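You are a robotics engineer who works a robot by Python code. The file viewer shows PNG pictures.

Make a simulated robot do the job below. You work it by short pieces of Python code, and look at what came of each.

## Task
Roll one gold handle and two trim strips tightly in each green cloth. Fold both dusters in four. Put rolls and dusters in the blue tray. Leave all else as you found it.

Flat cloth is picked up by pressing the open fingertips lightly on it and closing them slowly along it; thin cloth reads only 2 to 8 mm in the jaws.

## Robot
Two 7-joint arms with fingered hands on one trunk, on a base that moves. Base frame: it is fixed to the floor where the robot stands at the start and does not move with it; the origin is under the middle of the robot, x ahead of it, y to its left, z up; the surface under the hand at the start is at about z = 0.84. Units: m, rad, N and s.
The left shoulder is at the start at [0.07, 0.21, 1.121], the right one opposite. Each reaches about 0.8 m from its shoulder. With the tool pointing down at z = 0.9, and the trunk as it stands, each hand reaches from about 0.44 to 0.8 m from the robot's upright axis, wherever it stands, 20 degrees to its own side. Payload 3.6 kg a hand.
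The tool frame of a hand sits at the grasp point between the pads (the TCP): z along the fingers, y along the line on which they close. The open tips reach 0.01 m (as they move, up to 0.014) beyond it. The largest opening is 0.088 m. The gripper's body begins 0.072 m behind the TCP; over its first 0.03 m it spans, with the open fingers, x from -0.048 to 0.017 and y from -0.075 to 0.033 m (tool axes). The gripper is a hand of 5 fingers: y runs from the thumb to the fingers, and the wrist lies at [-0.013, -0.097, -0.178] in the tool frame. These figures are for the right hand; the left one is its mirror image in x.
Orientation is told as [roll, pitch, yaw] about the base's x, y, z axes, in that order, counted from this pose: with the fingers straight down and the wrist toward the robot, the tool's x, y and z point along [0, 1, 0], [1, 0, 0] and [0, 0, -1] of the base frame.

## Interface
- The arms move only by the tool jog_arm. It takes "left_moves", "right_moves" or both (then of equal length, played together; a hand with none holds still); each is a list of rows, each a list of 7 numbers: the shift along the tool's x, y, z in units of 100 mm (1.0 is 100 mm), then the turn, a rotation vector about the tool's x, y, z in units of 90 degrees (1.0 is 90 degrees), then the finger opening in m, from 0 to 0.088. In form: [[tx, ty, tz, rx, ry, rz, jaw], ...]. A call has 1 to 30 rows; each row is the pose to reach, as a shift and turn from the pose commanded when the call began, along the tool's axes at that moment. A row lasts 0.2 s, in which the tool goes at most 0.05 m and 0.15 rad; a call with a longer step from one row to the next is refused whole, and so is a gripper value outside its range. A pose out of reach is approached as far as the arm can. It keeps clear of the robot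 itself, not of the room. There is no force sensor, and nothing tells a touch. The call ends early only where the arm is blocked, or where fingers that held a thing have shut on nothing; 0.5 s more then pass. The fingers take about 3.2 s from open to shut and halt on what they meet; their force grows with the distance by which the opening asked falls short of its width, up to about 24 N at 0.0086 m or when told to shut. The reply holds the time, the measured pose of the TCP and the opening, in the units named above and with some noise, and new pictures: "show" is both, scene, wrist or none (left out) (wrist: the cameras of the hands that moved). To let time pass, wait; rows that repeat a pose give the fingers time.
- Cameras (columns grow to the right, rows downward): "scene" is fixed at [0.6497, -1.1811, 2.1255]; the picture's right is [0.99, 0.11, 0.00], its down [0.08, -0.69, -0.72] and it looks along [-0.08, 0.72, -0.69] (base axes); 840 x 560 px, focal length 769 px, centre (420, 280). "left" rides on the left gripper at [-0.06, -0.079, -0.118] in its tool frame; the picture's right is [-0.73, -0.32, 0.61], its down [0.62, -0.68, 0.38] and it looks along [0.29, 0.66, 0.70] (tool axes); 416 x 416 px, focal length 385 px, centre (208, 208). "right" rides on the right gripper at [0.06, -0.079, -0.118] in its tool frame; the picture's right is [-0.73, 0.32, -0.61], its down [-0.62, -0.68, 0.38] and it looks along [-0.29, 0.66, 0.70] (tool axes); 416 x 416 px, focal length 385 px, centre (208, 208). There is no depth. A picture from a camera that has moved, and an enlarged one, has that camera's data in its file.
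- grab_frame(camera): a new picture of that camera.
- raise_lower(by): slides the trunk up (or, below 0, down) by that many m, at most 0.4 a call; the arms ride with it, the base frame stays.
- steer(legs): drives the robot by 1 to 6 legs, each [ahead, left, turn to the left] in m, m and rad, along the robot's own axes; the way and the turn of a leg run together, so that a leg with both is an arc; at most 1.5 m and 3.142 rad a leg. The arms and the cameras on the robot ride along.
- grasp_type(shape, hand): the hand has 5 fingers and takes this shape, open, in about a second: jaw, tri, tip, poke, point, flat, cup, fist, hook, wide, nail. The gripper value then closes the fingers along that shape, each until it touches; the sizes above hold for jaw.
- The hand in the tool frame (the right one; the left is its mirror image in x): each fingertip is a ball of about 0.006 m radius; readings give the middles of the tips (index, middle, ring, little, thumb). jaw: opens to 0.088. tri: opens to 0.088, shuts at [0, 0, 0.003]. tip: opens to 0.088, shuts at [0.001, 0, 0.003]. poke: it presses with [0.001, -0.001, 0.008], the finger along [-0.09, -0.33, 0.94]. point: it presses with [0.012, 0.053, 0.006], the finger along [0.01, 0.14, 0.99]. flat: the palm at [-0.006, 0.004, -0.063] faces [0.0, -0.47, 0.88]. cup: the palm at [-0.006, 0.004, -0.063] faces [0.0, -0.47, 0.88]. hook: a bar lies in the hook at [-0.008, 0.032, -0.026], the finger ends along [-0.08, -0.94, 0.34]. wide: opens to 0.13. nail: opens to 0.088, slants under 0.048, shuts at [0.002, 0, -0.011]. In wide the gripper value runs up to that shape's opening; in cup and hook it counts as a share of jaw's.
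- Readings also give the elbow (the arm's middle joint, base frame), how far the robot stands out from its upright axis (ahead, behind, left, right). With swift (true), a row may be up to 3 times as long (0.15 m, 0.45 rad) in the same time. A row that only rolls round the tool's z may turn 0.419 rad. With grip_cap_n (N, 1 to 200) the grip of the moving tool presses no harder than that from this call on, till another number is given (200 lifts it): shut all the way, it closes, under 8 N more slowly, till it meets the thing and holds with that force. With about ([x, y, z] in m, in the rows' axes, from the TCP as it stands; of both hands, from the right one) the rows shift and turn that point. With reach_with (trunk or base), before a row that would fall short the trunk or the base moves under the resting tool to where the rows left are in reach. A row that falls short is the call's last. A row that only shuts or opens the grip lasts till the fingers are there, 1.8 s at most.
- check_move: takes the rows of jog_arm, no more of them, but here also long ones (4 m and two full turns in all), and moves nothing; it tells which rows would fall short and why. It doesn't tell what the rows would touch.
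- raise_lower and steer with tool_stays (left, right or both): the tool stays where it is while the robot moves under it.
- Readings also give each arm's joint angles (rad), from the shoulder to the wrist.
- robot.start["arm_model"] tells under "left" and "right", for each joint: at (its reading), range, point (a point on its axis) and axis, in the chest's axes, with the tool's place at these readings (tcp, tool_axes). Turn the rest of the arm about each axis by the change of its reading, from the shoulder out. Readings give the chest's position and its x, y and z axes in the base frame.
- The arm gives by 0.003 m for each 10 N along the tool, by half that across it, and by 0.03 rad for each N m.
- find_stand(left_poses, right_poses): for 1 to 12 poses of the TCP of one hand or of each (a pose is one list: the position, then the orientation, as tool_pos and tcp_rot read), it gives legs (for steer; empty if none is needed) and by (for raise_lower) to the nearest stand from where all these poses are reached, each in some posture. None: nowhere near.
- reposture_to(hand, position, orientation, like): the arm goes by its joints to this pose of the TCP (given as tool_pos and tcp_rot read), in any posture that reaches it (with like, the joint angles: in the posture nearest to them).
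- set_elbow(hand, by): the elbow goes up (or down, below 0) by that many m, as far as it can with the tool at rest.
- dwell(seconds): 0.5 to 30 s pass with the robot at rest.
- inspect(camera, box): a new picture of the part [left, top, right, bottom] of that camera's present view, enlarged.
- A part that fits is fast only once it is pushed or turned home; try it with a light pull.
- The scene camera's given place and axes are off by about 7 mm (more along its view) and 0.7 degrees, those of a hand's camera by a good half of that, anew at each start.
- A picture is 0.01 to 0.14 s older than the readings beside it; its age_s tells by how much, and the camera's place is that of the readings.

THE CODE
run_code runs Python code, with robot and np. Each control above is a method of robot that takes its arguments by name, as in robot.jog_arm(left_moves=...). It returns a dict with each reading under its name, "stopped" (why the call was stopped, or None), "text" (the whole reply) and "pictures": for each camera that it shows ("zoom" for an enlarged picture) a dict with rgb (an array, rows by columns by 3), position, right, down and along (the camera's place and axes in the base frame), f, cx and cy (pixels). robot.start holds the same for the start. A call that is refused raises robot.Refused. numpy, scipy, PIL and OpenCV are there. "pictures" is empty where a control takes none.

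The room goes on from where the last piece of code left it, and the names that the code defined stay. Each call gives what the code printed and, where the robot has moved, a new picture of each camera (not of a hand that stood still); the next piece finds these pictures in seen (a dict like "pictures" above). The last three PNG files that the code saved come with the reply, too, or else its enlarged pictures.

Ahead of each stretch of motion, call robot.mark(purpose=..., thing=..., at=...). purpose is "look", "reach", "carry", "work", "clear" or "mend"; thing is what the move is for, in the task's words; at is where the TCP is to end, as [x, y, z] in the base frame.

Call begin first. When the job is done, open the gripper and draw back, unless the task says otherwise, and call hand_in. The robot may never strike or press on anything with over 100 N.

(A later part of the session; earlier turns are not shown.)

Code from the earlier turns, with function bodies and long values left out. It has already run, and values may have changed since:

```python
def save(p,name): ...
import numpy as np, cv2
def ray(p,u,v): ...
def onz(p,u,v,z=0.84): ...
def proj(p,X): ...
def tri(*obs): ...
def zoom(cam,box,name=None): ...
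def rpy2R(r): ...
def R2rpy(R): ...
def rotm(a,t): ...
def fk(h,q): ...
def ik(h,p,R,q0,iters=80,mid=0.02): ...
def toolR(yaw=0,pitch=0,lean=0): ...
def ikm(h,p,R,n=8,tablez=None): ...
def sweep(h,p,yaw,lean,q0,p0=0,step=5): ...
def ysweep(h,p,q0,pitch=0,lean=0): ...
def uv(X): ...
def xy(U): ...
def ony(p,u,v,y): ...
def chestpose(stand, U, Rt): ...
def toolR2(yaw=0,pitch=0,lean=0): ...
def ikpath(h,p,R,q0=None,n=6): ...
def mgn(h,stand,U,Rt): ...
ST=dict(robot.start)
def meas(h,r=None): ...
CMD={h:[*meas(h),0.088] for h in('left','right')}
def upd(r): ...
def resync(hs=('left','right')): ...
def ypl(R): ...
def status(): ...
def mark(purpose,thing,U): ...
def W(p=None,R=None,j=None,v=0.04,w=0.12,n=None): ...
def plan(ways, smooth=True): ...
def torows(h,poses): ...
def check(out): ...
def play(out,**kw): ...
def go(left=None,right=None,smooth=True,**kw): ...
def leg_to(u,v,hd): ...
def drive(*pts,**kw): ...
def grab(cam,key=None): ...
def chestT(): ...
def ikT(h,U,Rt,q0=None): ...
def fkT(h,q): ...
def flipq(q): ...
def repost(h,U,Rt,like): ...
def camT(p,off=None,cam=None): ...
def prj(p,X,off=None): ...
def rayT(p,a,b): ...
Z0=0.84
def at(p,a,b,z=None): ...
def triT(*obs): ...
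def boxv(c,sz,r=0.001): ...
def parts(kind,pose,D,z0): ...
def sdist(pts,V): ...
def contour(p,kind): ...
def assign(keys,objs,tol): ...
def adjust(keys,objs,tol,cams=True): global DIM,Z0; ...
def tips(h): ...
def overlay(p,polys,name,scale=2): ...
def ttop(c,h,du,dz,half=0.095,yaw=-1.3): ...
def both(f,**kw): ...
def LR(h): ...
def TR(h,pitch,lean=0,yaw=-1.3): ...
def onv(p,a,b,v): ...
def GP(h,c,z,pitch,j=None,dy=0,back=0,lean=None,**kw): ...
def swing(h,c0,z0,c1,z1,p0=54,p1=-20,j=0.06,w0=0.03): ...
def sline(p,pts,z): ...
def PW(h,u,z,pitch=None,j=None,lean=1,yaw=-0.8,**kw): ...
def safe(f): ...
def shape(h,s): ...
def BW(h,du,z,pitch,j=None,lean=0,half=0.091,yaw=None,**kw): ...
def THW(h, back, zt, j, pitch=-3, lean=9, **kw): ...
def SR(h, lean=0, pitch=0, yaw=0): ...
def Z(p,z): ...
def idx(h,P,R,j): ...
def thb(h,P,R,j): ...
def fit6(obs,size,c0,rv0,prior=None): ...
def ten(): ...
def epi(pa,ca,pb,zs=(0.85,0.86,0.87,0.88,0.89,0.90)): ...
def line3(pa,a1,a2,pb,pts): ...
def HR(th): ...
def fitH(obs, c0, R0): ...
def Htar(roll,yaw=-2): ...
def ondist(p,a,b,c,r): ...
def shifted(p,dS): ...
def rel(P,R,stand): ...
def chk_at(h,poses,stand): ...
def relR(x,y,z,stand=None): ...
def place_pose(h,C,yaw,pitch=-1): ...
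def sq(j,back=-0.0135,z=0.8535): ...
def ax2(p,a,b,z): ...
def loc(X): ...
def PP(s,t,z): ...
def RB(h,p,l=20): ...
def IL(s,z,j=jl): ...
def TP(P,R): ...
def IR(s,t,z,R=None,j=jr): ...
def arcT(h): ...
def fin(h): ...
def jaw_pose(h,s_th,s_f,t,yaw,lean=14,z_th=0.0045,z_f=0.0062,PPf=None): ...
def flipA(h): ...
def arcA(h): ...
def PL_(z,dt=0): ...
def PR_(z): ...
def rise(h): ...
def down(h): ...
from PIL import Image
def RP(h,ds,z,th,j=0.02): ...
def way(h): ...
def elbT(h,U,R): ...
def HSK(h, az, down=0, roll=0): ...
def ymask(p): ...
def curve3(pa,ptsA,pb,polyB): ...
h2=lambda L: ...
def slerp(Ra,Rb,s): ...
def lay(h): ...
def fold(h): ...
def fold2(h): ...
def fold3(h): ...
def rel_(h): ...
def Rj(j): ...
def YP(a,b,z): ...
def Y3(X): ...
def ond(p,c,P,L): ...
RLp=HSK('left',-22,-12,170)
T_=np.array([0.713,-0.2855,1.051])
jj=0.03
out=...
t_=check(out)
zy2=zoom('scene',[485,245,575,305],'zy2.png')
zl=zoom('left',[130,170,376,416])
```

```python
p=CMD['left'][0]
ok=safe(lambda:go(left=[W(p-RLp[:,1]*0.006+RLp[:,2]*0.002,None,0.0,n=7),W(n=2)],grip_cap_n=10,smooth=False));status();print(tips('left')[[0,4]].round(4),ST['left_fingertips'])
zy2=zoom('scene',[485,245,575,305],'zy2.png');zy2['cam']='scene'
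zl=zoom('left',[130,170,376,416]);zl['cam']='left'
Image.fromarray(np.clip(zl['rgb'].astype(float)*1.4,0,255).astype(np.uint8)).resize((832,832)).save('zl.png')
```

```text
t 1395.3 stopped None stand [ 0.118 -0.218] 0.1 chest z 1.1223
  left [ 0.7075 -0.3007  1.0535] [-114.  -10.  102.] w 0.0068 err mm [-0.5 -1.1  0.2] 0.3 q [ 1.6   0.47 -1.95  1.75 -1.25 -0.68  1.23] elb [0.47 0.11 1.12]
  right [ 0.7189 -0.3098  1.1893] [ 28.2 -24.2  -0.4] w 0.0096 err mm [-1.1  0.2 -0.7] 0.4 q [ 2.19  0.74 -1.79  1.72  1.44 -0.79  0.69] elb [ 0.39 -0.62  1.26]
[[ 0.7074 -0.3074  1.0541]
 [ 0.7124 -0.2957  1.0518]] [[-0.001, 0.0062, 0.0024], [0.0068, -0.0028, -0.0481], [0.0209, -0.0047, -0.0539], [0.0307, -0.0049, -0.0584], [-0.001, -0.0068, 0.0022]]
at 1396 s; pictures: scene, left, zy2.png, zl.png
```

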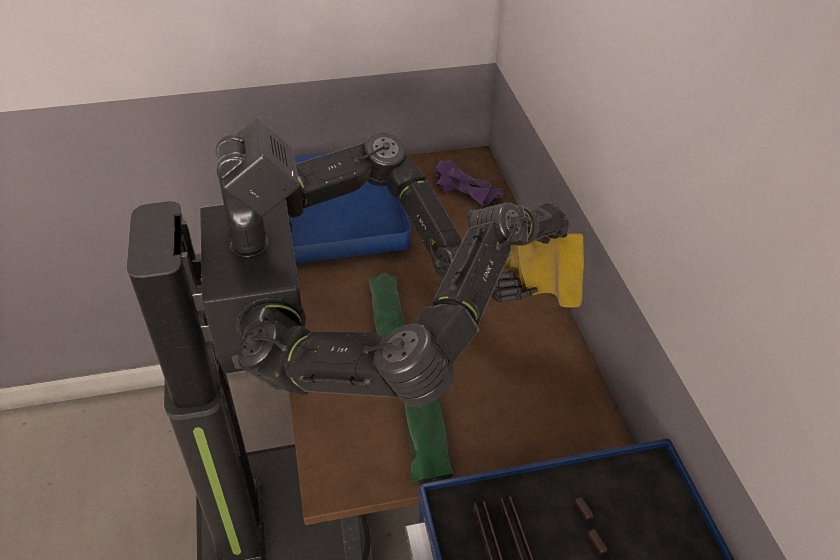

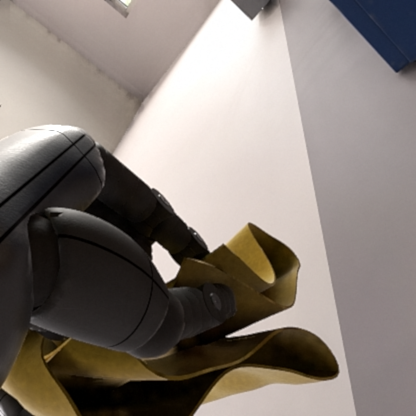

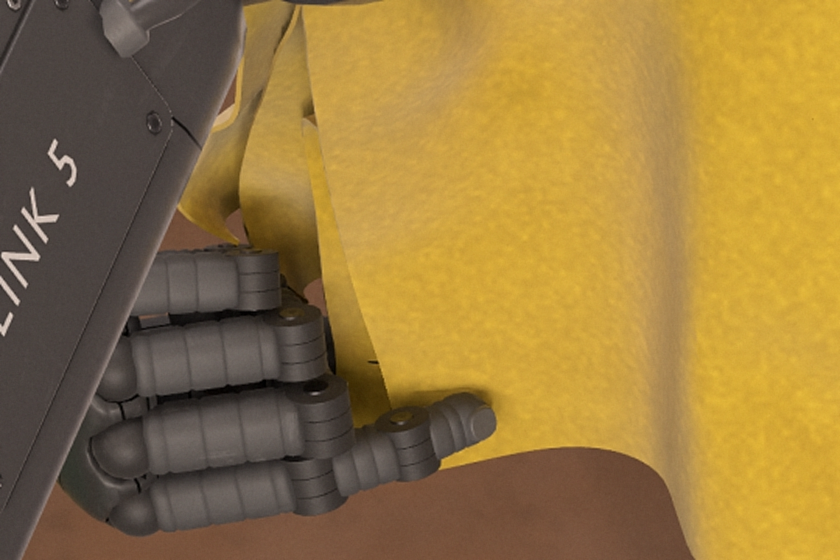

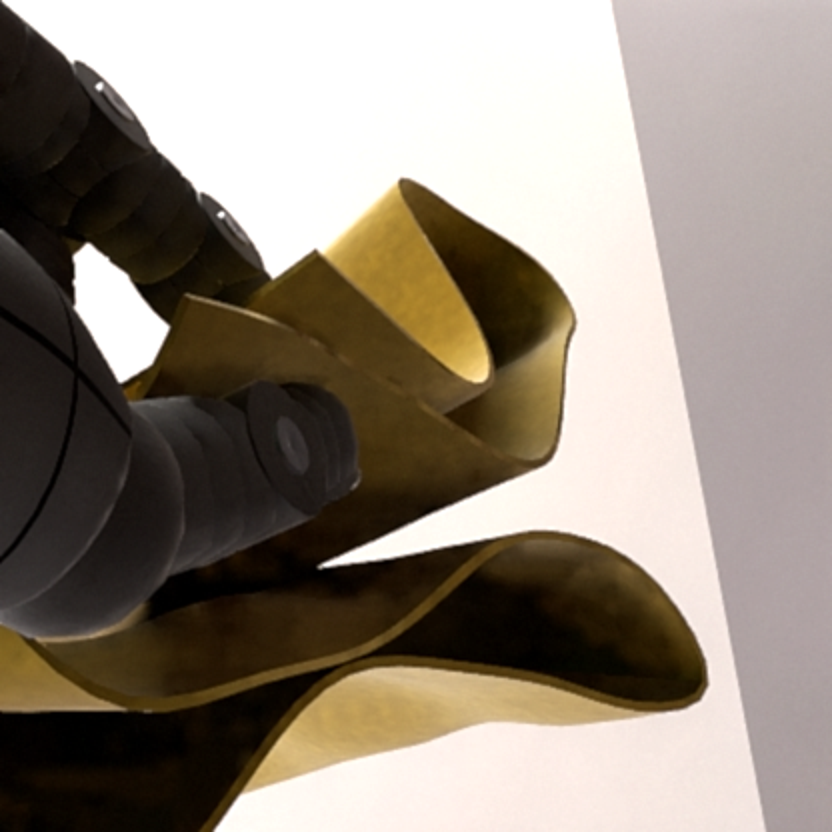

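```python
CMD['left'][2]=0.0;CMD['right'][2]=0.0
R0l=CMD['left'][1].copy();R0r=CMD['right'][1].copy();RLh=TR('left',-20,55,-5);RRw=TR('right',-12,50,5)
wl=[W((0.70,-0.30,1.085),slerp(R0l,RLh,0.12),v=0.015),W((0.695,-0.295,1.10),slerp(R0l,RLh,0.2),n=5),W((0.675,-0.265,1.13),slerp(R0l,RLh,0.4),v=0.02),W((0.65,-0.22,1.19),slerp(R0l,RLh,0.75),v=0.025),W((0.635,-0.19,1.24),RLh,v=0.025)]
wr=[W((0.738,-0.30,1.185),None,0.0),W((0.745,-0.30,1.20),None,0.03),W((0.72,-0.39,1.24),slerp(R0r,RRw,0.3),0.04),W((0.65,-0.41,1.21),slerp(R0r,RRw,0.7)),W((0.60,-0.385,1.19),RRw)]
out=plan({'left':wl,'right':wr});t_=check(out);print(t_[:400],len(out['left']))
mark('work','yellow duster',(0.635,-0.19,1.24))
if t_.startswith('every row'):
    ok=safe(lambda:play(out));r=upd(robot.dwell(seconds=1.5));status();print(ST['left_fingertips'])
    zy2=zoom('scene',[410,150,600,320],'zy2.png');zy2['cam']='scene'
```

```text
every row is in reach
left fingertips at the last pose, as now bent (base frame): [[0.668, 0.02, 1.241], [0.643, 0.062, 1.26], [0.641, 0.075, 1.251], [0.639, 0.084, 1.246], [0.657, 0.018, 1.236]]
right fingertips at the last pose, as now bent (base frame): [[0.694, -0.167, 1.193], [0.701, -0.215, 1.215], [0.705, -0.229, 1.207], [0.709, -0.237, 1.202], [0.685, -0.175, 1.188]] 27
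t 1405.3 stopped None stand [ 0.118 -0.218] 0.1 chest z 1.1232
  left [ 0.6345 -0.1903  1.2403] [ -4.8 -20.1 -55.2] w 0.0068 err mm [-0.5 -0.3  0.3] 0.2 q [ 2.34  0.88 -1.94  1.99  1.44 -0.34  1.59] elb [0.35 0.21 1.27]
  right [ 0.5989 -0.3843  1.1891] [  4.9 -12.   49.9] w 0.0384 err mm [-1.1  0.7 -0.9] 0.2 q [ 2.11  1.31 -1.66  2.07  1.89 -0.69  0.96] elb [ 0.28 -0.72  1.18]
[[-0.0018, 0.0055, 0.0015], [0.0068, -0.0028, -0.0481], [0.0211, -0.0036, -0.0543], [0.0307, -0.0049, -0.0584], [0.0014, -0.0077, 0.0024]]
at 1405 s; pictures: scene, right, left, zy2.png
```

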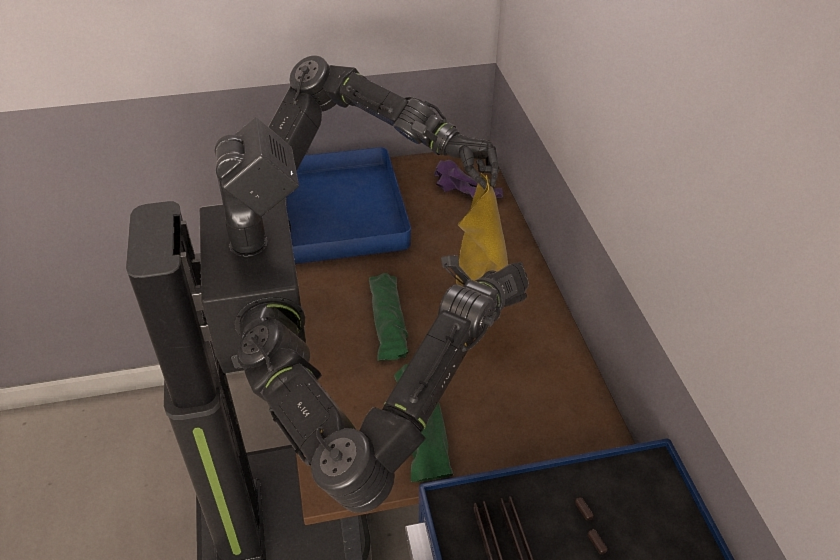

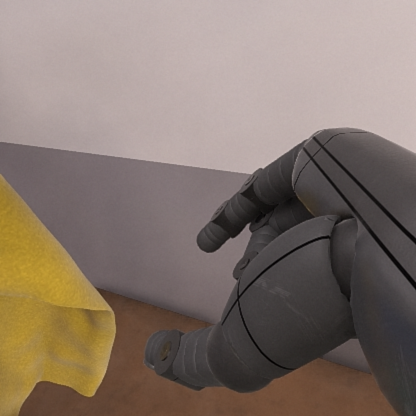

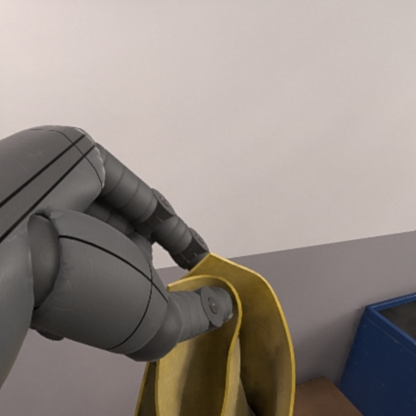

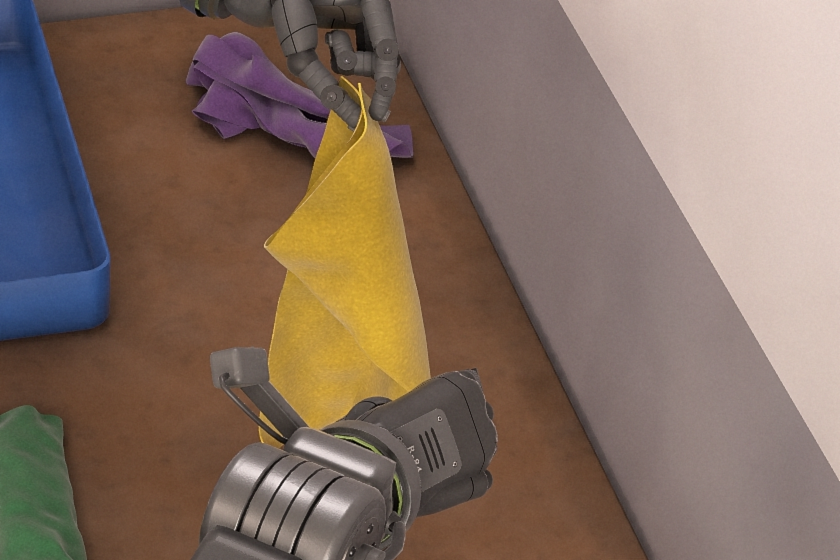

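```python
for v_ in (-0.17,-0.2,-0.23): print(onv(zy2,265,245,v_).round(3),np.linalg.norm(onv(zy2,265,245,v_)-meas('left')[0]).round(3))
RLh=TR('left',-14,50,18);RRp=HSK('right',52,22)
out=plan({'left':[W((0.725,-0.185,1.24),RLh,v=0.015)],'right':[W((0.60,-0.31,1.135),RRp,0.04)]});t_=check(out);print(t_[:400],len(out['left']),elbT('left',*out['left'][-1][:2]),elbT('right',*out['right'][-1][:2]))
mark('reach','yellow duster',(0.60,-0.31,1.135))
if t_.startswith('every row'):
    ok=safe(lambda:play(out));r=upd(robot.dwell(seconds=1.5));status()
    zy2=zoom('scene',[450,160,620,300],'zy2.png');zy2['cam']='scene';pr=grab('right')
```

```text
[ 0.583 -0.17   1.135] 0.119
[ 0.574 -0.2    1.161] 0.1
[ 0.565 -0.23   1.187] 0.096
every row is in reach
left fingertips at the last pose, as now bent (base frame): [[0.752, 0.055, 1.241], [0.714, 0.083, 1.264], [0.706, 0.094, 1.257], [0.701, 0.102, 1.252], [0.741, 0.049, 1.236]]
right fingertips at the last pose, as now bent (base frame): [[0.692, -0.108, 1.133], [0.651, -0.139, 1.141], [0.644, -0.15, 1.132], [0.64, -0.157, 1.125], [0.642, -0.092, 1.133]] 7 (array([0.416, 0.156, 1.246]), np.float64(0.0), np.float64(0.52)) (array([ 0.379, -0.671,  1.149]), np.float64(0.0012), np.float64(0.02))
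t 1409.3 stopped None stand [ 0.118 -0.218] 0.1 chest z 1.1232
  left [ 0.7248 -0.1856  1.2396] [ 17.8 -13.9 -50.2] w 0.0068 err mm [-0.2 -0.6 -0.4] 0.3 q [ 2.34  0.62 -1.96  1.74  1.21 -0.68  2.  ] elb [0.39 0.15 1.3 ]
  right [ 0.5994 -0.3093  1.134 ] [-38.   -0.1  67.8] w 0.0384 err mm [-0.6  0.7 -1. ] 0.2 q [ 2.    0.99 -1.73  2.51  0.61 -1.26  2.87] elb [ 0.37 -0.67  1.2 ]
at 1410 s; pictures: scene, right, left, zy2.png
```

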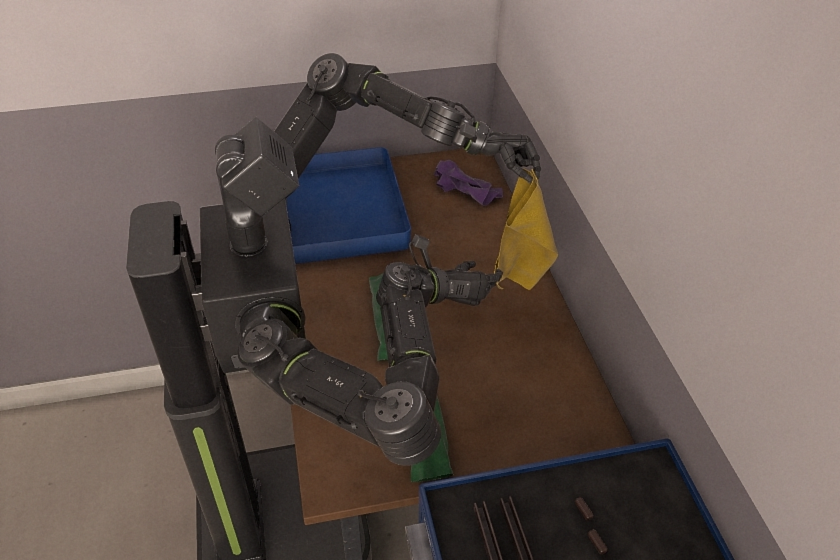

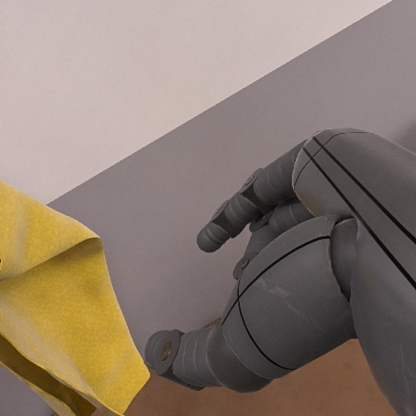

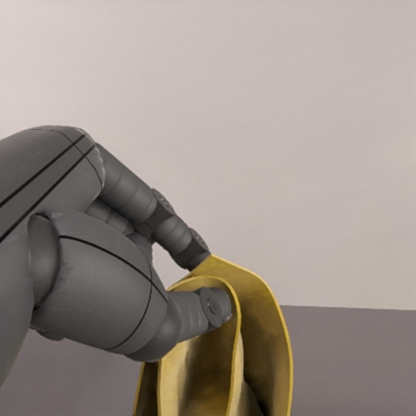

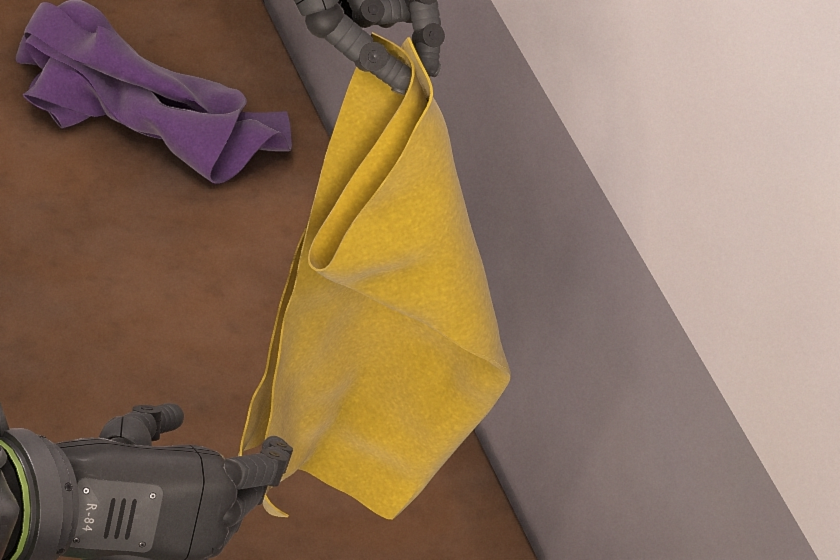

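```python
zr=zoom('right',[0,170,160,330]);zr['cam']='right';Image.fromarray(zr['rgb']).resize((832,832)).save('zr.png')
print('hinge',triT((zy2,510,377),(pr,101,238)),'bottom',triT((zy2,390,518),(pr,150,375)))
print('corner',triT((zy2,320,270),(pr,0,272)))
print('crease',curve3(pr,[(5,279),(40,263),(70,248)],zy2,[(315,270),(400,308),(460,345),(510,377)]))
```

```text
hinge (array([ 0.7823, -0.2331,  1.074 ]), [0.0028, 0.0028]) bottom (array([ 0.7454, -0.1914,  0.9356]), [0.0005, 0.0005])
corner (array([ 0.6801, -0.2098,  1.1433]), [0.0011, 0.0011])
crease [[[0.6814, -0.2071, 1.1382]], [[0.7112, -0.213, 1.1208]], [[0.7375, -0.2237, 1.1059]]]
at 1412 s; pictures: zr.png
```

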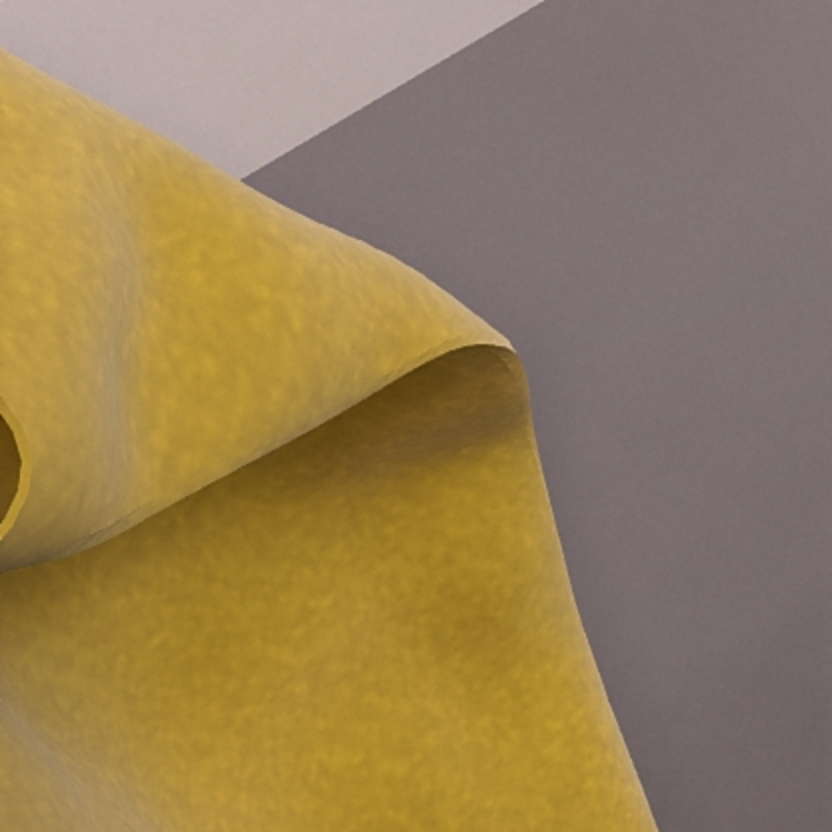

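```python
for yaw_,P in [(45,(0.725,-0.185,1.24)),(55,(0.725,-0.185,1.24)),(55,(0.725,-0.16,1.24)),(65,(0.725,-0.15,1.24))]:
    R=TR('left',-14,50,yaw_);print(yaw_,P,elbT('left',P,R),check(plan({'left':[W(P,R)]}))[:140].replace('\n',' '))
```

```text
45 (0.725, -0.185, 1.24) (array([0.407, 0.094, 1.313]), np.float64(0.0), np.float64(0.15)) every row is in reach left fingertips at the last pose, as now bent (base frame): [[0.751, 0.058, 1.241], [0.705, 0.066, 1.264], [0.692, 0.0
55 (0.725, -0.185, 1.24) (array([0.392, 0.052, 1.346]), np.float64(0.0001), np.float64(0.1)) every row is in reach left fingertips at the last pose, as now bent (base frame): [[0.75, 0.059, 1.241], [0.703, 0.058, 1.264], [0.69, 0.062
55 (0.725, -0.16, 1.24) (array([0.389, 0.076, 1.34 ]), np.float64(0.0001), np.float64(0.1)) every row is in reach left fingertips at the last pose, as now bent (base frame): [[0.742, 0.083, 1.241], [0.695, 0.082, 1.264], [0.682, 0.0
65 (0.725, -0.15, 1.24) (array([0.374, 0.037, 1.364]), np.float64(0.0001), np.float64(0.06)) every row is in reach left fingertips at the last pose, as now bent (base frame): [[0.738, 0.093, 1.241], [0.692, 0.084, 1.264], [0.679, 0.0
at 1414 s; pictures: scene
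```

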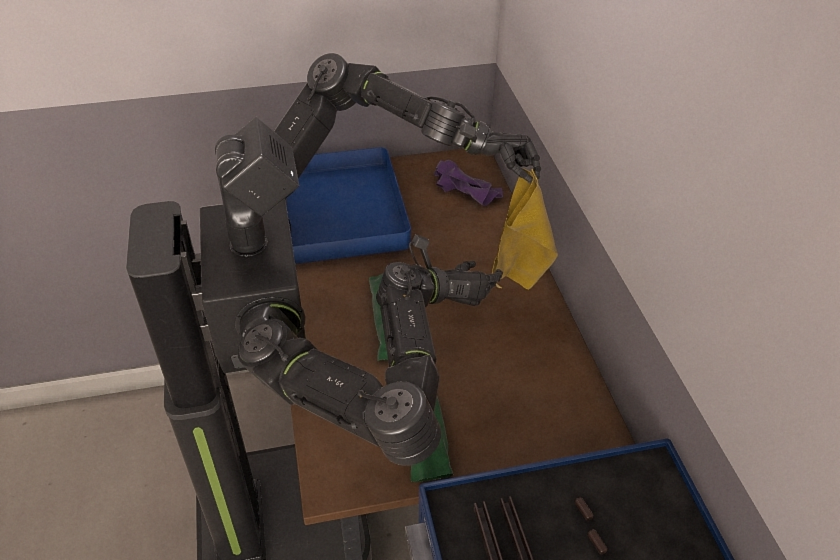

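```python
RLh=TR('left',-14,50,58);RRp=HSK('right',52,6);PD=np.array([0.720,-0.2196,1.1454]);zt=RRp[:,2]
out=plan({'left':[W((0.725,-0.185,1.24),RLh,w=0.08)],'right':[W(TP(PD-0.075*zt+[0,-0.005,-0.012],RRp),RRp,0.042)]});t_=check(out);print(t_[:300],len(out['left']))
o2=plan({'left':[W((0.725,-0.185,1.24),RLh,w=0.08),W()],'right':[W(TP(PD-0.075*zt,RRp),RRp,0.042),W(TP(PD,RRp))]});print(check(o2)[:300])
if t_.startswith('every row'):
    ok=safe(lambda:play(out));r=upd(robot.dwell(seconds=1.5));status()
    zy2=zoom('scene',[470,180,600,290],'zy2.png');zy2['cam']='scene';pr=grab('right')
    zr=zoom('right',[0,130,260,390]);zr['cam']='right';Image.fromarray(zr['rgb']).resize((832,832)).save('zr.png')
```

```text
every row is in reach
left fingertips at the last pose, as now bent (base frame): [[0.75, 0.059, 1.241], [0.703, 0.056, 1.264], [0.69, 0.059, 1.257], [0.681, 0.061, 1.252], [0.744, 0.047, 1.235]]
right fingertips at the last pose, as now bent (base frame): [[0.753, -0.062, 1.14], [0.711, -0.094, 1.1 9
every row is in reach
left fingertips at the last pose, as now bent (base frame): [[0.75, 0.059, 1.241], [0.703, 0.056, 1.264], [0.69, 0.059, 1.257], [0.681, 0.061, 1.252], [0.744, 0.047, 1.235]]
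right fingertips at the last pose, as now bent (base frame): [[0.777, 0.013, 1.145], [0.735, -0.019, 1.1
t 1420.2 stopped None stand [ 0.118 -0.218] 0.1 chest z 1.123
  left [ 0.7245 -0.1862  1.2391] [ 57.8 -13.6 -49.9] w 0.0065 err mm [-0.5 -1.2 -0.9] 0.5 q [ 2.53  0.22 -2.13  1.66  1.25 -1.28  2.64] elb [0.38 0.03 1.36]
  right [ 0.6714 -0.2858  1.1401] [-37.9  -0.2  83.9] w 0.0403 err mm [-0.8 -0.1 -1.5] 0.2 q [ 1.64  0.88 -1.55  2.28  0.18 -1.15  3.01] elb [ 0.41 -0.65  1.14]
at 1421 s; pictures: scene, right, left, zy2.png, zr.png
```

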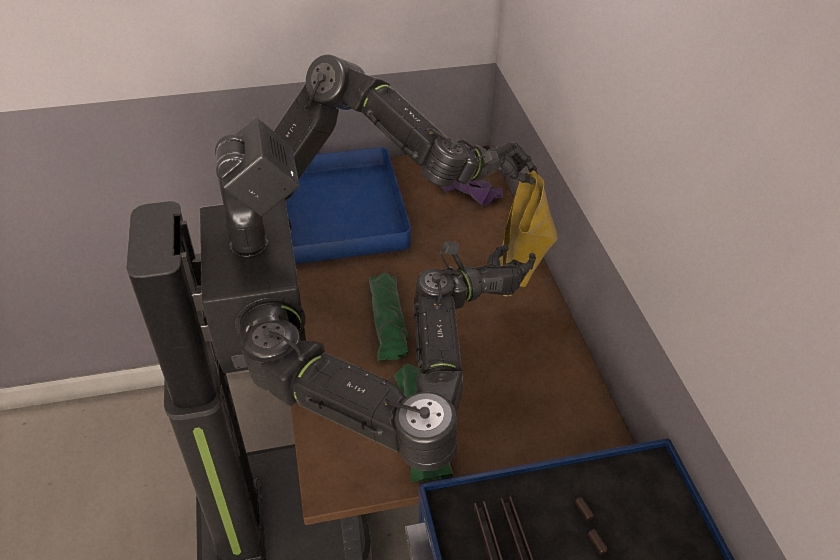

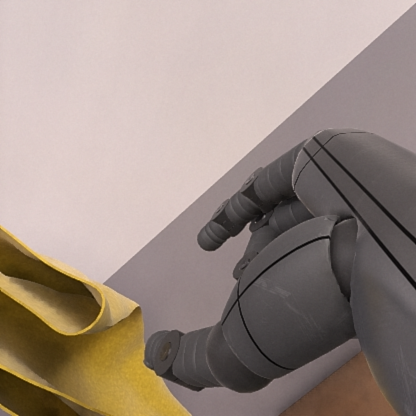

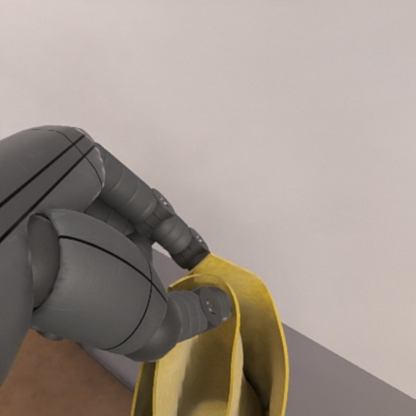

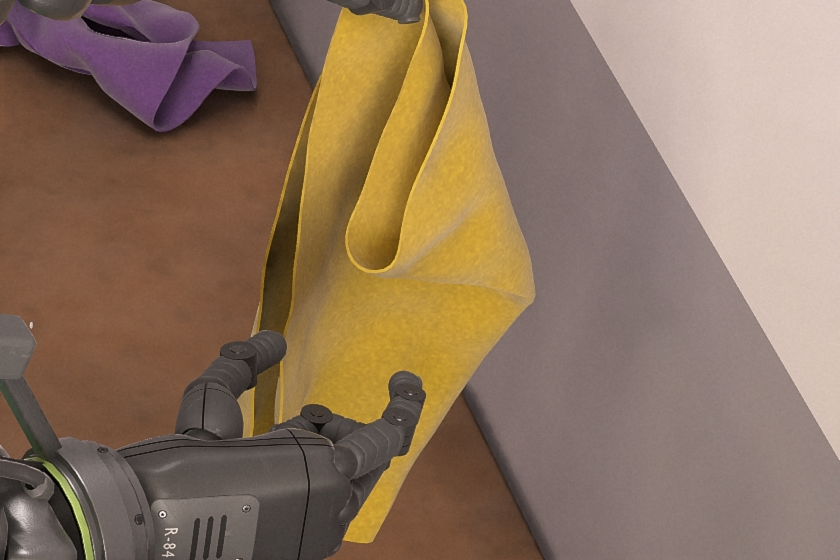

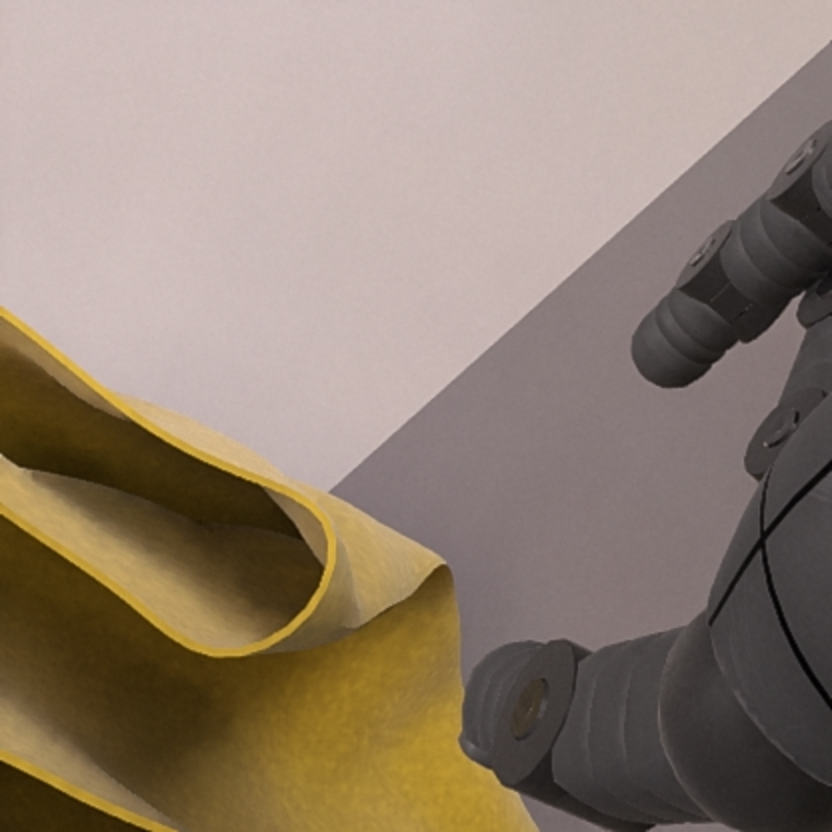

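```python
A_,e=triT((zy2,375,271),(zr,152,308));H_,e2=triT((zy2,533,298),(zr,223,283));print(A_.round(4),e,H_.round(4),e2)
o_=curve3(zy2,[(398,245),(405,200),(425,150)],zr,h2([(333,545),(300,495),(200,457),(110,400),(0,310)]));i_=curve3(zy2,[(346,238),(362,190),(385,140)],zr,h2([(260,650),(200,650),(100,577),(0,508)]))
print('outer',o_,'inner',i_)
```

```text
[ 0.7087 -0.2264  1.1389] [0.0028, 0.0028] [ 0.788  -0.2079  1.0923] [0.001, 0.001]
outer [[[0.7137, -0.2365, 1.1562]], [[0.717, -0.2299, 1.1729]], [[0.7246, -0.2249, 1.1925]]] inner [[[0.6989, -0.2192, 1.1482]], [[0.7064, -0.2112, 1.1649]], [[0.7163, -0.2044, 1.1828]]]
at 1421 s; pictures: none, as the robot has not moved
```

```python
PD=np.array([0.721,-0.2195,1.151]);RRp=HSK('right',53,7);zt=RRp[:,2]
out=plan({'right':[W(TP(PD-0.035*zt,RRp),RRp,0.047,v=0.015),W(TP(PD,RRp),v=0.01),W(n=1)]});t_=check(out);print(t_[:100])
mark('reach','yellow duster',PD)
if t_.startswith('every row'):
    ok=safe(lambda:play(out));status();print(tips('right')[[0,4]].round(4))
    zy2=zoom('scene',[490,190,580,260],'zy2.png');zy2['cam']='scene'
    zr=zoom('right',[80,170,326,416],'zr.png');zr['cam']='right'
```

```text
every row is in reach
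right fingertips at the last pose, as now bent (base frame): [[0.779, 0.013, 1
t 1425.2 stopped None stand [ 0.118 -0.218] 0.1 chest z 1.1247
  left [ 0.7244 -0.186   1.2391] [ 57.8 -13.6 -49.9] w 0.0065 err mm [-0.6 -1.  -0.9] 0.5 q [ 2.53  0.22 -2.14  1.67  1.25 -1.28  2.64] elb [0.38 0.03 1.37]
  right [ 0.7185 -0.2213  1.15  ] [-37.1  -0.2  83.1] w 0.0465 err mm [-0.7  0.6 -1.4] 0.3 q [ 1.41  0.59 -1.27  2.03  0.18 -1.18  2.76] elb [ 0.46 -0.58  1.09]
[[ 0.7441 -0.2358  1.149 ]
 [ 0.6969 -0.2008  1.1499]]
at 1426 s; pictures: scene, right, zy2.png, zr.png
```

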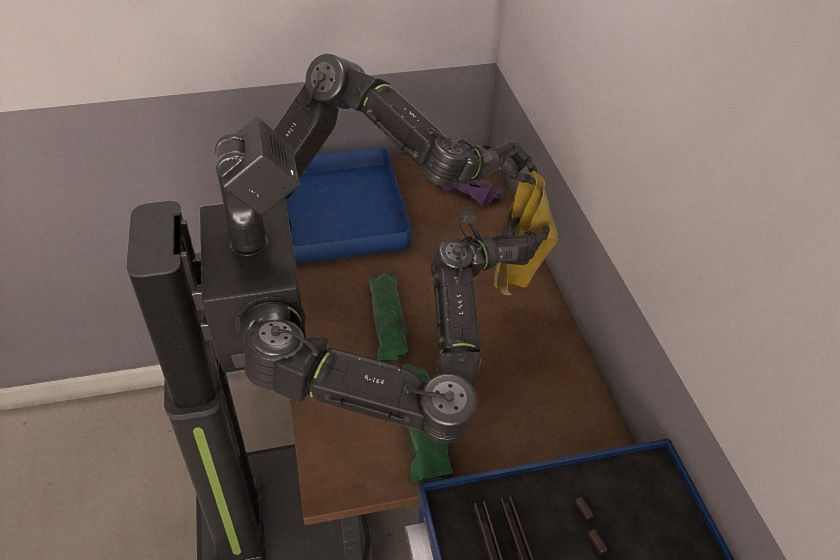

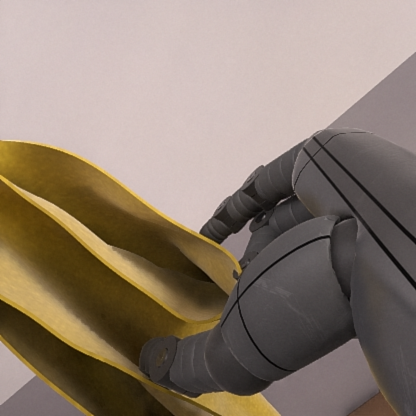

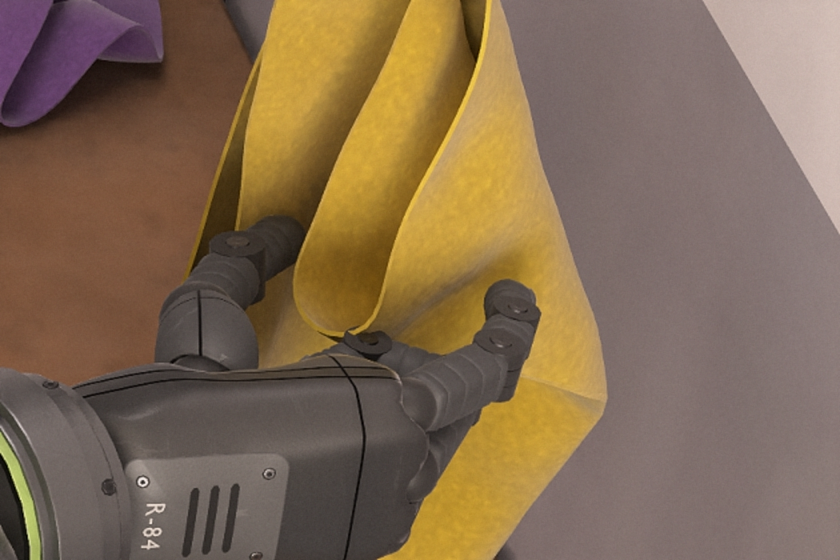

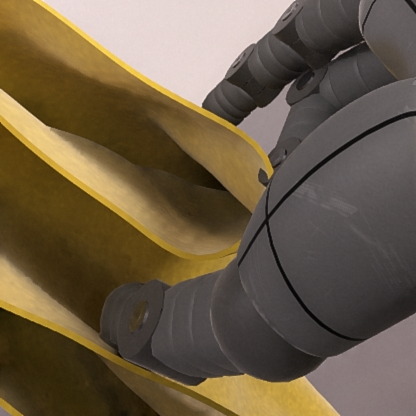

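```python
p=CMD['right'][0]
ws=[W(p+zt*0.005+[0.008,-0.012,0.002],None,0.036,n=3),W(p+zt*0.002+[0.010,-0.020,0.005],None,0.02,n=4),W(p+[0.009,-0.021,0.006],None,0.0,n=5),W(n=2)]
ok=safe(lambda:go(right=ws,grip_cap_n=10,smooth=False));status();print(ST['right_fingertips'])
print('pinch distance',np.linalg.norm(tips('right')[[0,4]].mean(0)-tips('left')[[0,4]].mean(0)))
zy2=zoom('scene',[490,190,580,260],'zy2.png');zy2['cam']='scene'
zr=zoom('right',[80,170,326,416],'zr.png');zr['cam']='right'
```

```text
t 1431.4 stopped None stand [ 0.118 -0.218] 0.1 chest z 1.1236
  left [ 0.7246 -0.1859  1.2391] [ 57.8 -13.6 -49.9] w 0.0068 err mm [-0.4 -0.9 -0.9] 0.5 q [ 2.53  0.22 -2.14  1.67  1.25 -1.28  2.64] elb [0.38 0.03 1.36]
  right [ 0.7277 -0.2423  1.1566] [-37.2  -0.2  83.1] w 0.0084 err mm [-0.5  0.5 -0.8] 0.3 q [ 1.36  0.63 -1.19  2.02  0.22 -1.13  2.68] elb [ 0.45 -0.59  1.08]
[[0.0012, 0.0047, 0.0023], [-0.0064, -0.0021, -0.0493], [-0.021, -0.0039, -0.0556], [-0.0309, -0.004, -0.0593], [0.0015, -0.0072, 0.0013]]
pinch distance 0.09640333551784687
at 1432 s; pictures: scene, right, zy2.png, zr.png
```

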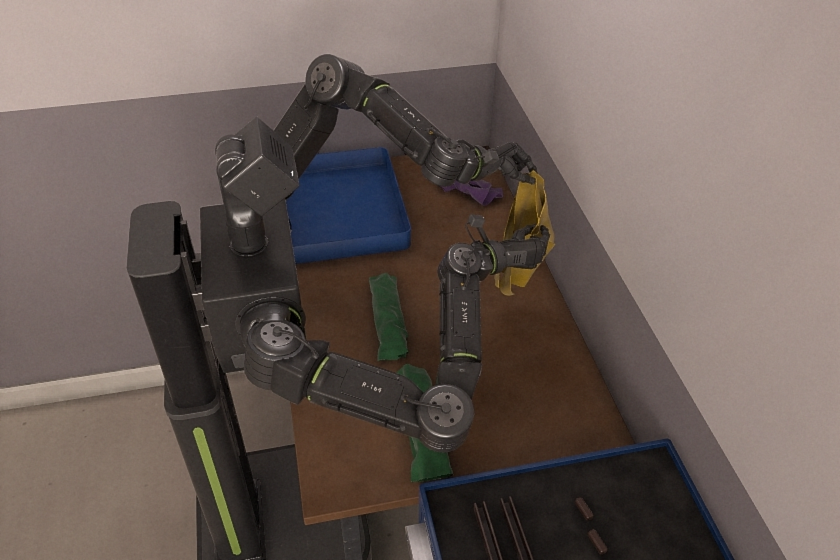

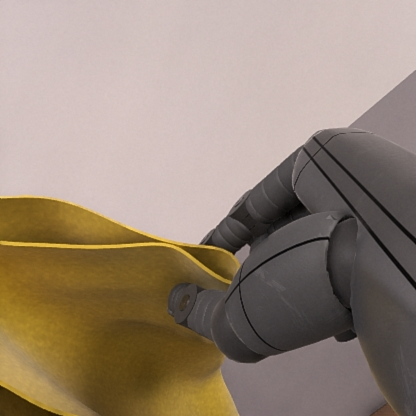

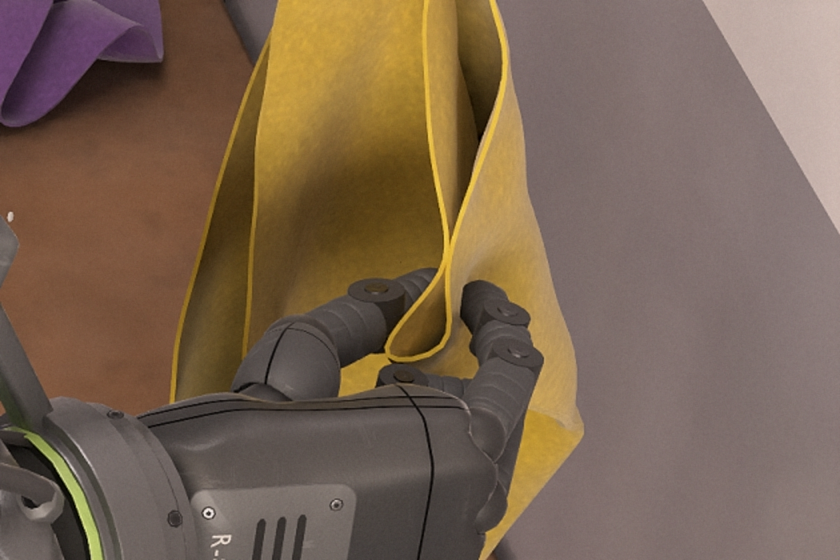

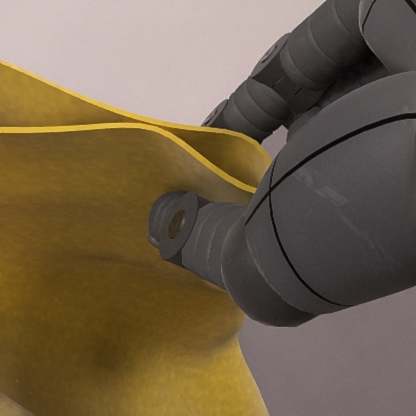

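```python
CMD['right'][2]=0.0;CMD['left'][2]=0.0
def ball(h): return CMD[h][0]+CMD[h][1][:,2]*0.002
PL0=ball('left');PR0=ball('right');R0l=CMD['left'][1].copy();R0r=CMD['right'][1].copy()
RLf=TR('left',-12,44,0);RRf=TR('right',-12,38,0)
m0=(PL0+PR0)/2;m1=np.array([0.60,-0.325,1.175]);a0=np.arctan2(PL0[1]-PR0[1],PL0[2]-PR0[2]);L0=np.linalg.norm(PL0-PR0);print(np.degrees(a0),L0)
wl=[];wr=[]
for s in np.linspace(0,1,7)[1:]:
    a=a0+(np.pi/2-a0)*s;Ls=0.097+0.002*s-0.006*np.sin(np.pi*s);m=m0+(m1-m0)*s**1.5;dv_=np.array([0,np.sin(a),np.cos(a)])*Ls/2
    Rl=slerp(R0l,RLf,min(1,1.15*s));Rr=slerp(R0r,RRf,s)
    wl.append(W(m+dv_-Rl[:,2]*0.002,Rl,v=0.02,w=0.09));wr.append(W(m-dv_-Rr[:,2]*0.002,Rr,v=0.02,w=0.09))
out=plan({'left':wl,'right':wr});t_=check(out);print(t_[:400],len(out['left']))
mark('work','yellow duster',wr[-1]['p'])
if t_.startswith('every row'):
    ok=safe(lambda:play(out));status();print(ST['left_fingertips'],ST['right_fingertips'])
    print('pinch distance',np.linalg.norm(tips('right')[[0,4]].mean(0)-tips('left')[[0,4]].mean(0)))
    zy2=zoom('scene',[420,200,600,380],'zy2.png');zy2['cam']='scene'
```

```text
34.32864979488824 0.098892204769017
every row is in reach
left fingertips at the last pose, as now bent (base frame): [[0.662, -0.072, 1.177], [0.635, -0.036, 1.205], [0.63, -0.022, 1.2], [0.627, -0.013, 1.195], [0.649, -0.072, 1.173]]
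right fingertips at the last pose, as now bent (base frame): [[0.691, -0.162, 1.176], [0.689, -0.202, 1.209], [0.693, -0.217, 1.205], [0.697, -0.227, 1.203], [0.68, -0.166, 1.174]] 18
t 1438.2 stopped None stand [ 0.118 -0.218] 0.1 chest z 1.123
  left [ 0.5993 -0.2748  1.1765] [ -0.2 -11.8 -44.3] w 0.0068 err mm [-0.4 -0.6  0.1] 0.4 q [ 2.47  0.54 -2.03  2.09  1.12 -0.59  2.22] elb [0.37 0.13 1.33]
  right [ 0.599  -0.3753  1.1754] [ -0.2 -12.   38.1] w 0.0081 err mm [-0.7  0.4 -1.1] 0.2 q [ 1.78  1.21 -1.22  2.16  1.5  -1.01  1.25] elb [ 0.32 -0.71  1.16]
[[-0.0022, 0.006, 0.0017], [0.0068, -0.0028, -0.0481], [0.0211, -0.0036, -0.0543], [0.0307, -0.0049, -0.0584], [0.0002, -0.0068, 0.0012]] [[0.0012, 0.0047, 0.0023], [-0.0064, -0.0021, -0.0493], [-0.021, -0.0039, -0.0556], [-0.031, -0.0036, -0.0602], [0.0015, -0.0072, 0.0013]]
pinch distance 0.09670549648430357
at 1438 s; pictures: scene, right, left, zy2.png
```

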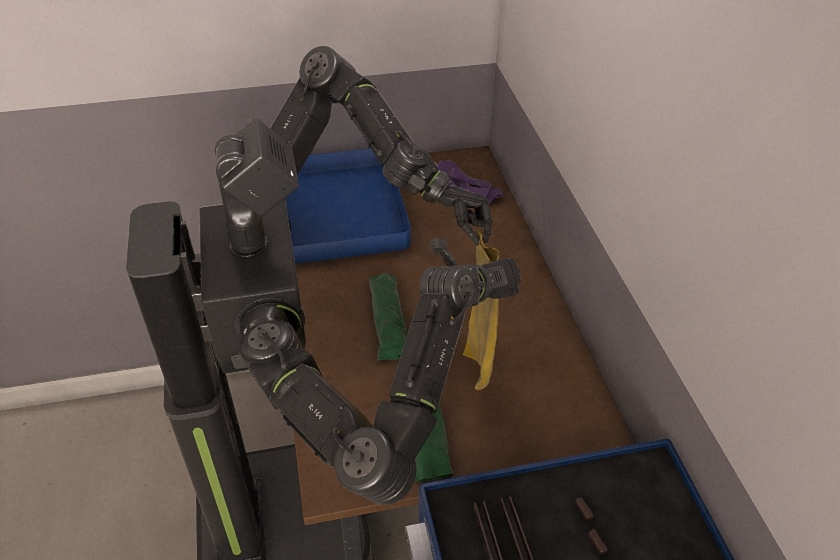

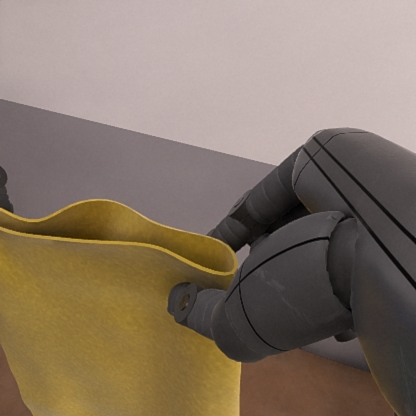

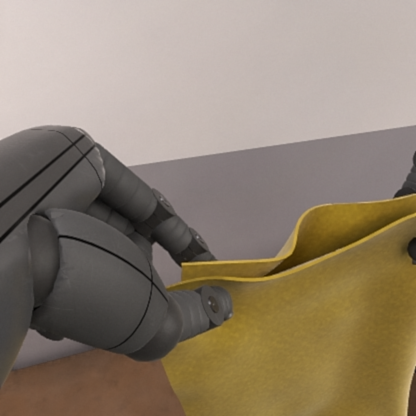

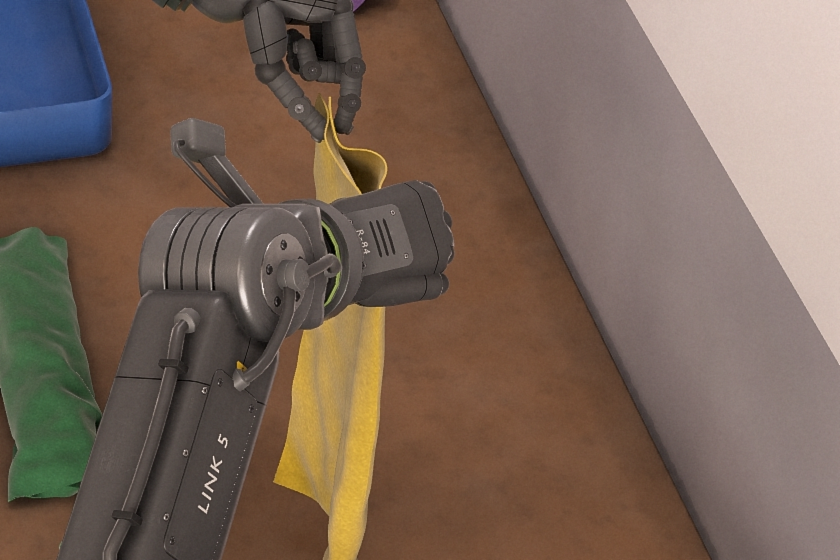

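```python
VY={'left':-0.325+0.0495,'right':-0.325-0.0495}
def BP(h,u_,v_,z_,R): return np.array([u_,v_,z_])-R[:,2]*0.002
def lay(h):
    ln={'left':[42,40,38,36,35],'right':[36,34,33,32,32]}[h];pt=[-12,-10,-7,-4,-3];ws=[]
    for (u_,h_),p_,l_ in zip([(0.592,0.292),(0.617,0.268),(0.675,0.218),(0.735,0.165),(0.768,0.135)],pt,ln):
        R=TR(h,p_,l_,0);ws.append(W(BP(h,u_,VY[h],Z0+h_,R),R,v=0.016))
    return ws
out=plan({h:lay(h) for h in VY});t_=check(out);print(t_[:300],len(out['left']),elbT('right',*out['right'][-1][:2]))
mark('work','yellow duster',out['right'][-1][0])
if t_.startswith('every row'):
    ok=safe(lambda:play(out));status()
    zy2=zoom('scene',[440,270,610,420],'zy2.png');zy2['cam']='scene'
```

```text
every row is in reach
left fingertips at the last pose, as now bent (base frame): [[0.822, -0.019, 0.975], [0.801, 0.013, 1.011], [0.794, 0.027, 1.008], [0.79, 0.036, 1.005], [0.809, -0.02, 0.973]]
right fingertips at the last pose, as now bent (base frame): [[0.851, -0.109, 0.974], [0.853, -0.144,  20 (array([ 0.417, -0.637,  1.103]), np.float64(0.0), np.float64(0.66))
t 1445.0 stopped None stand [ 0.118 -0.218] 0.1 chest z 1.1224
  left [ 0.7671 -0.2764  0.9755] [ -0.1  -2.9 -35.2] w 0.0068 err mm [-0.8 -2.  -0. ] 0.2 q [ 1.91  0.26 -2.14  1.4   1.3  -0.4   1.69] elb [0.48 0.05 1.21]
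  right [ 0.7672 -0.376   0.9753] [-0.1 -3.1 31.8] w 0.0081 err mm [-0.7 -0.4 -0.3] 0.3 q [ 1.48  0.84 -1.46  1.52  1.4  -0.74  0.9 ] elb [ 0.41 -0.64  1.11]
at 1445 s; pictures: scene, right, left, zy2.png
```

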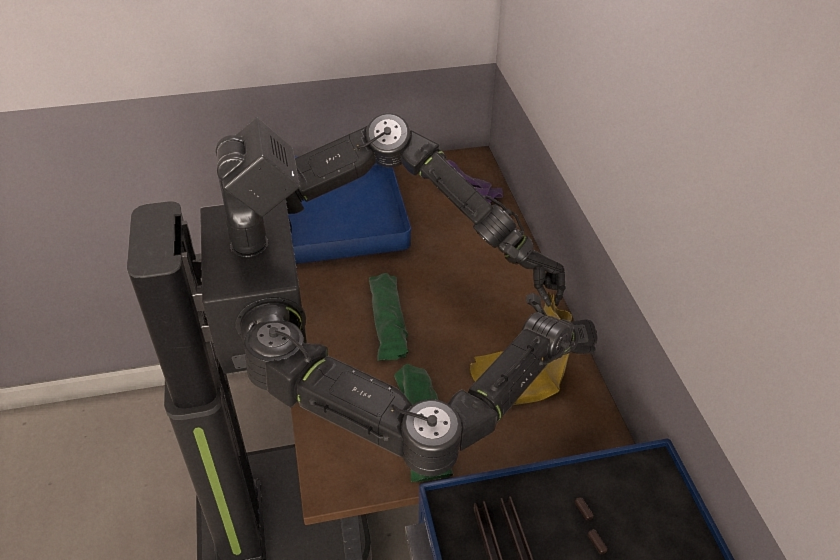

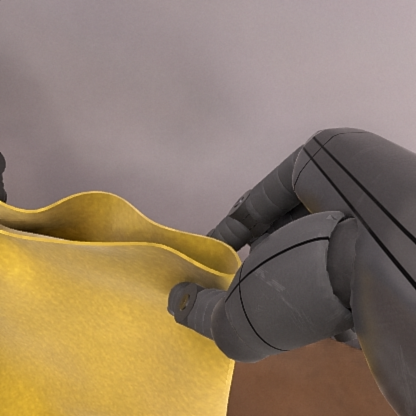

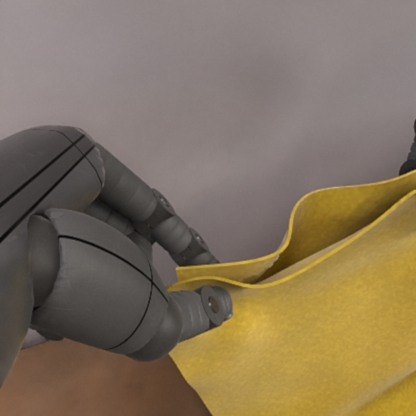

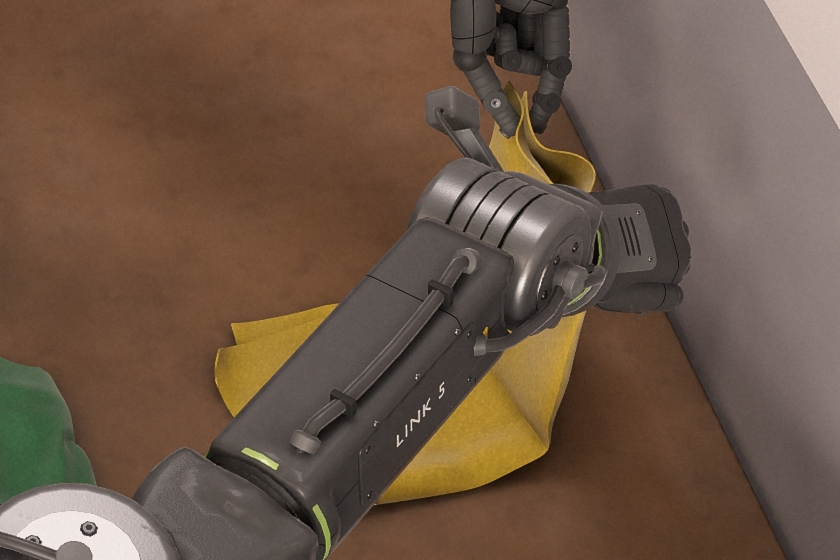

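```python
for nm,c,zz in [('lower corner',(231,323),0.842),('upper corner',(218,349),0.845),('near edge',(233,415),0.845),('left edge low',(335,304),0.842),('left edge up',(310,325),0.845),('crease',(378,504),0.845),('crease',(480,485),0.845),('bend',(550,442),0.852)]: print(nm,at(zy2,*c,zz).round(4))
```

```text
lower corner [ 0.6032 -0.2791  0.842 ]
upper corner [ 0.5897 -0.299   0.845 ]
near edge [ 0.5851 -0.3481  0.845 ]
left edge low [ 0.6676 -0.2781  0.842 ]
left edge up [ 0.6474 -0.293   0.845 ]
crease [ 0.6471 -0.426   0.845 ]
crease [ 0.7068 -0.4258  0.845 ]
bend [ 0.7528 -0.4105  0.852 ]
at 1445 s; pictures: none, as the robot has not moved
```

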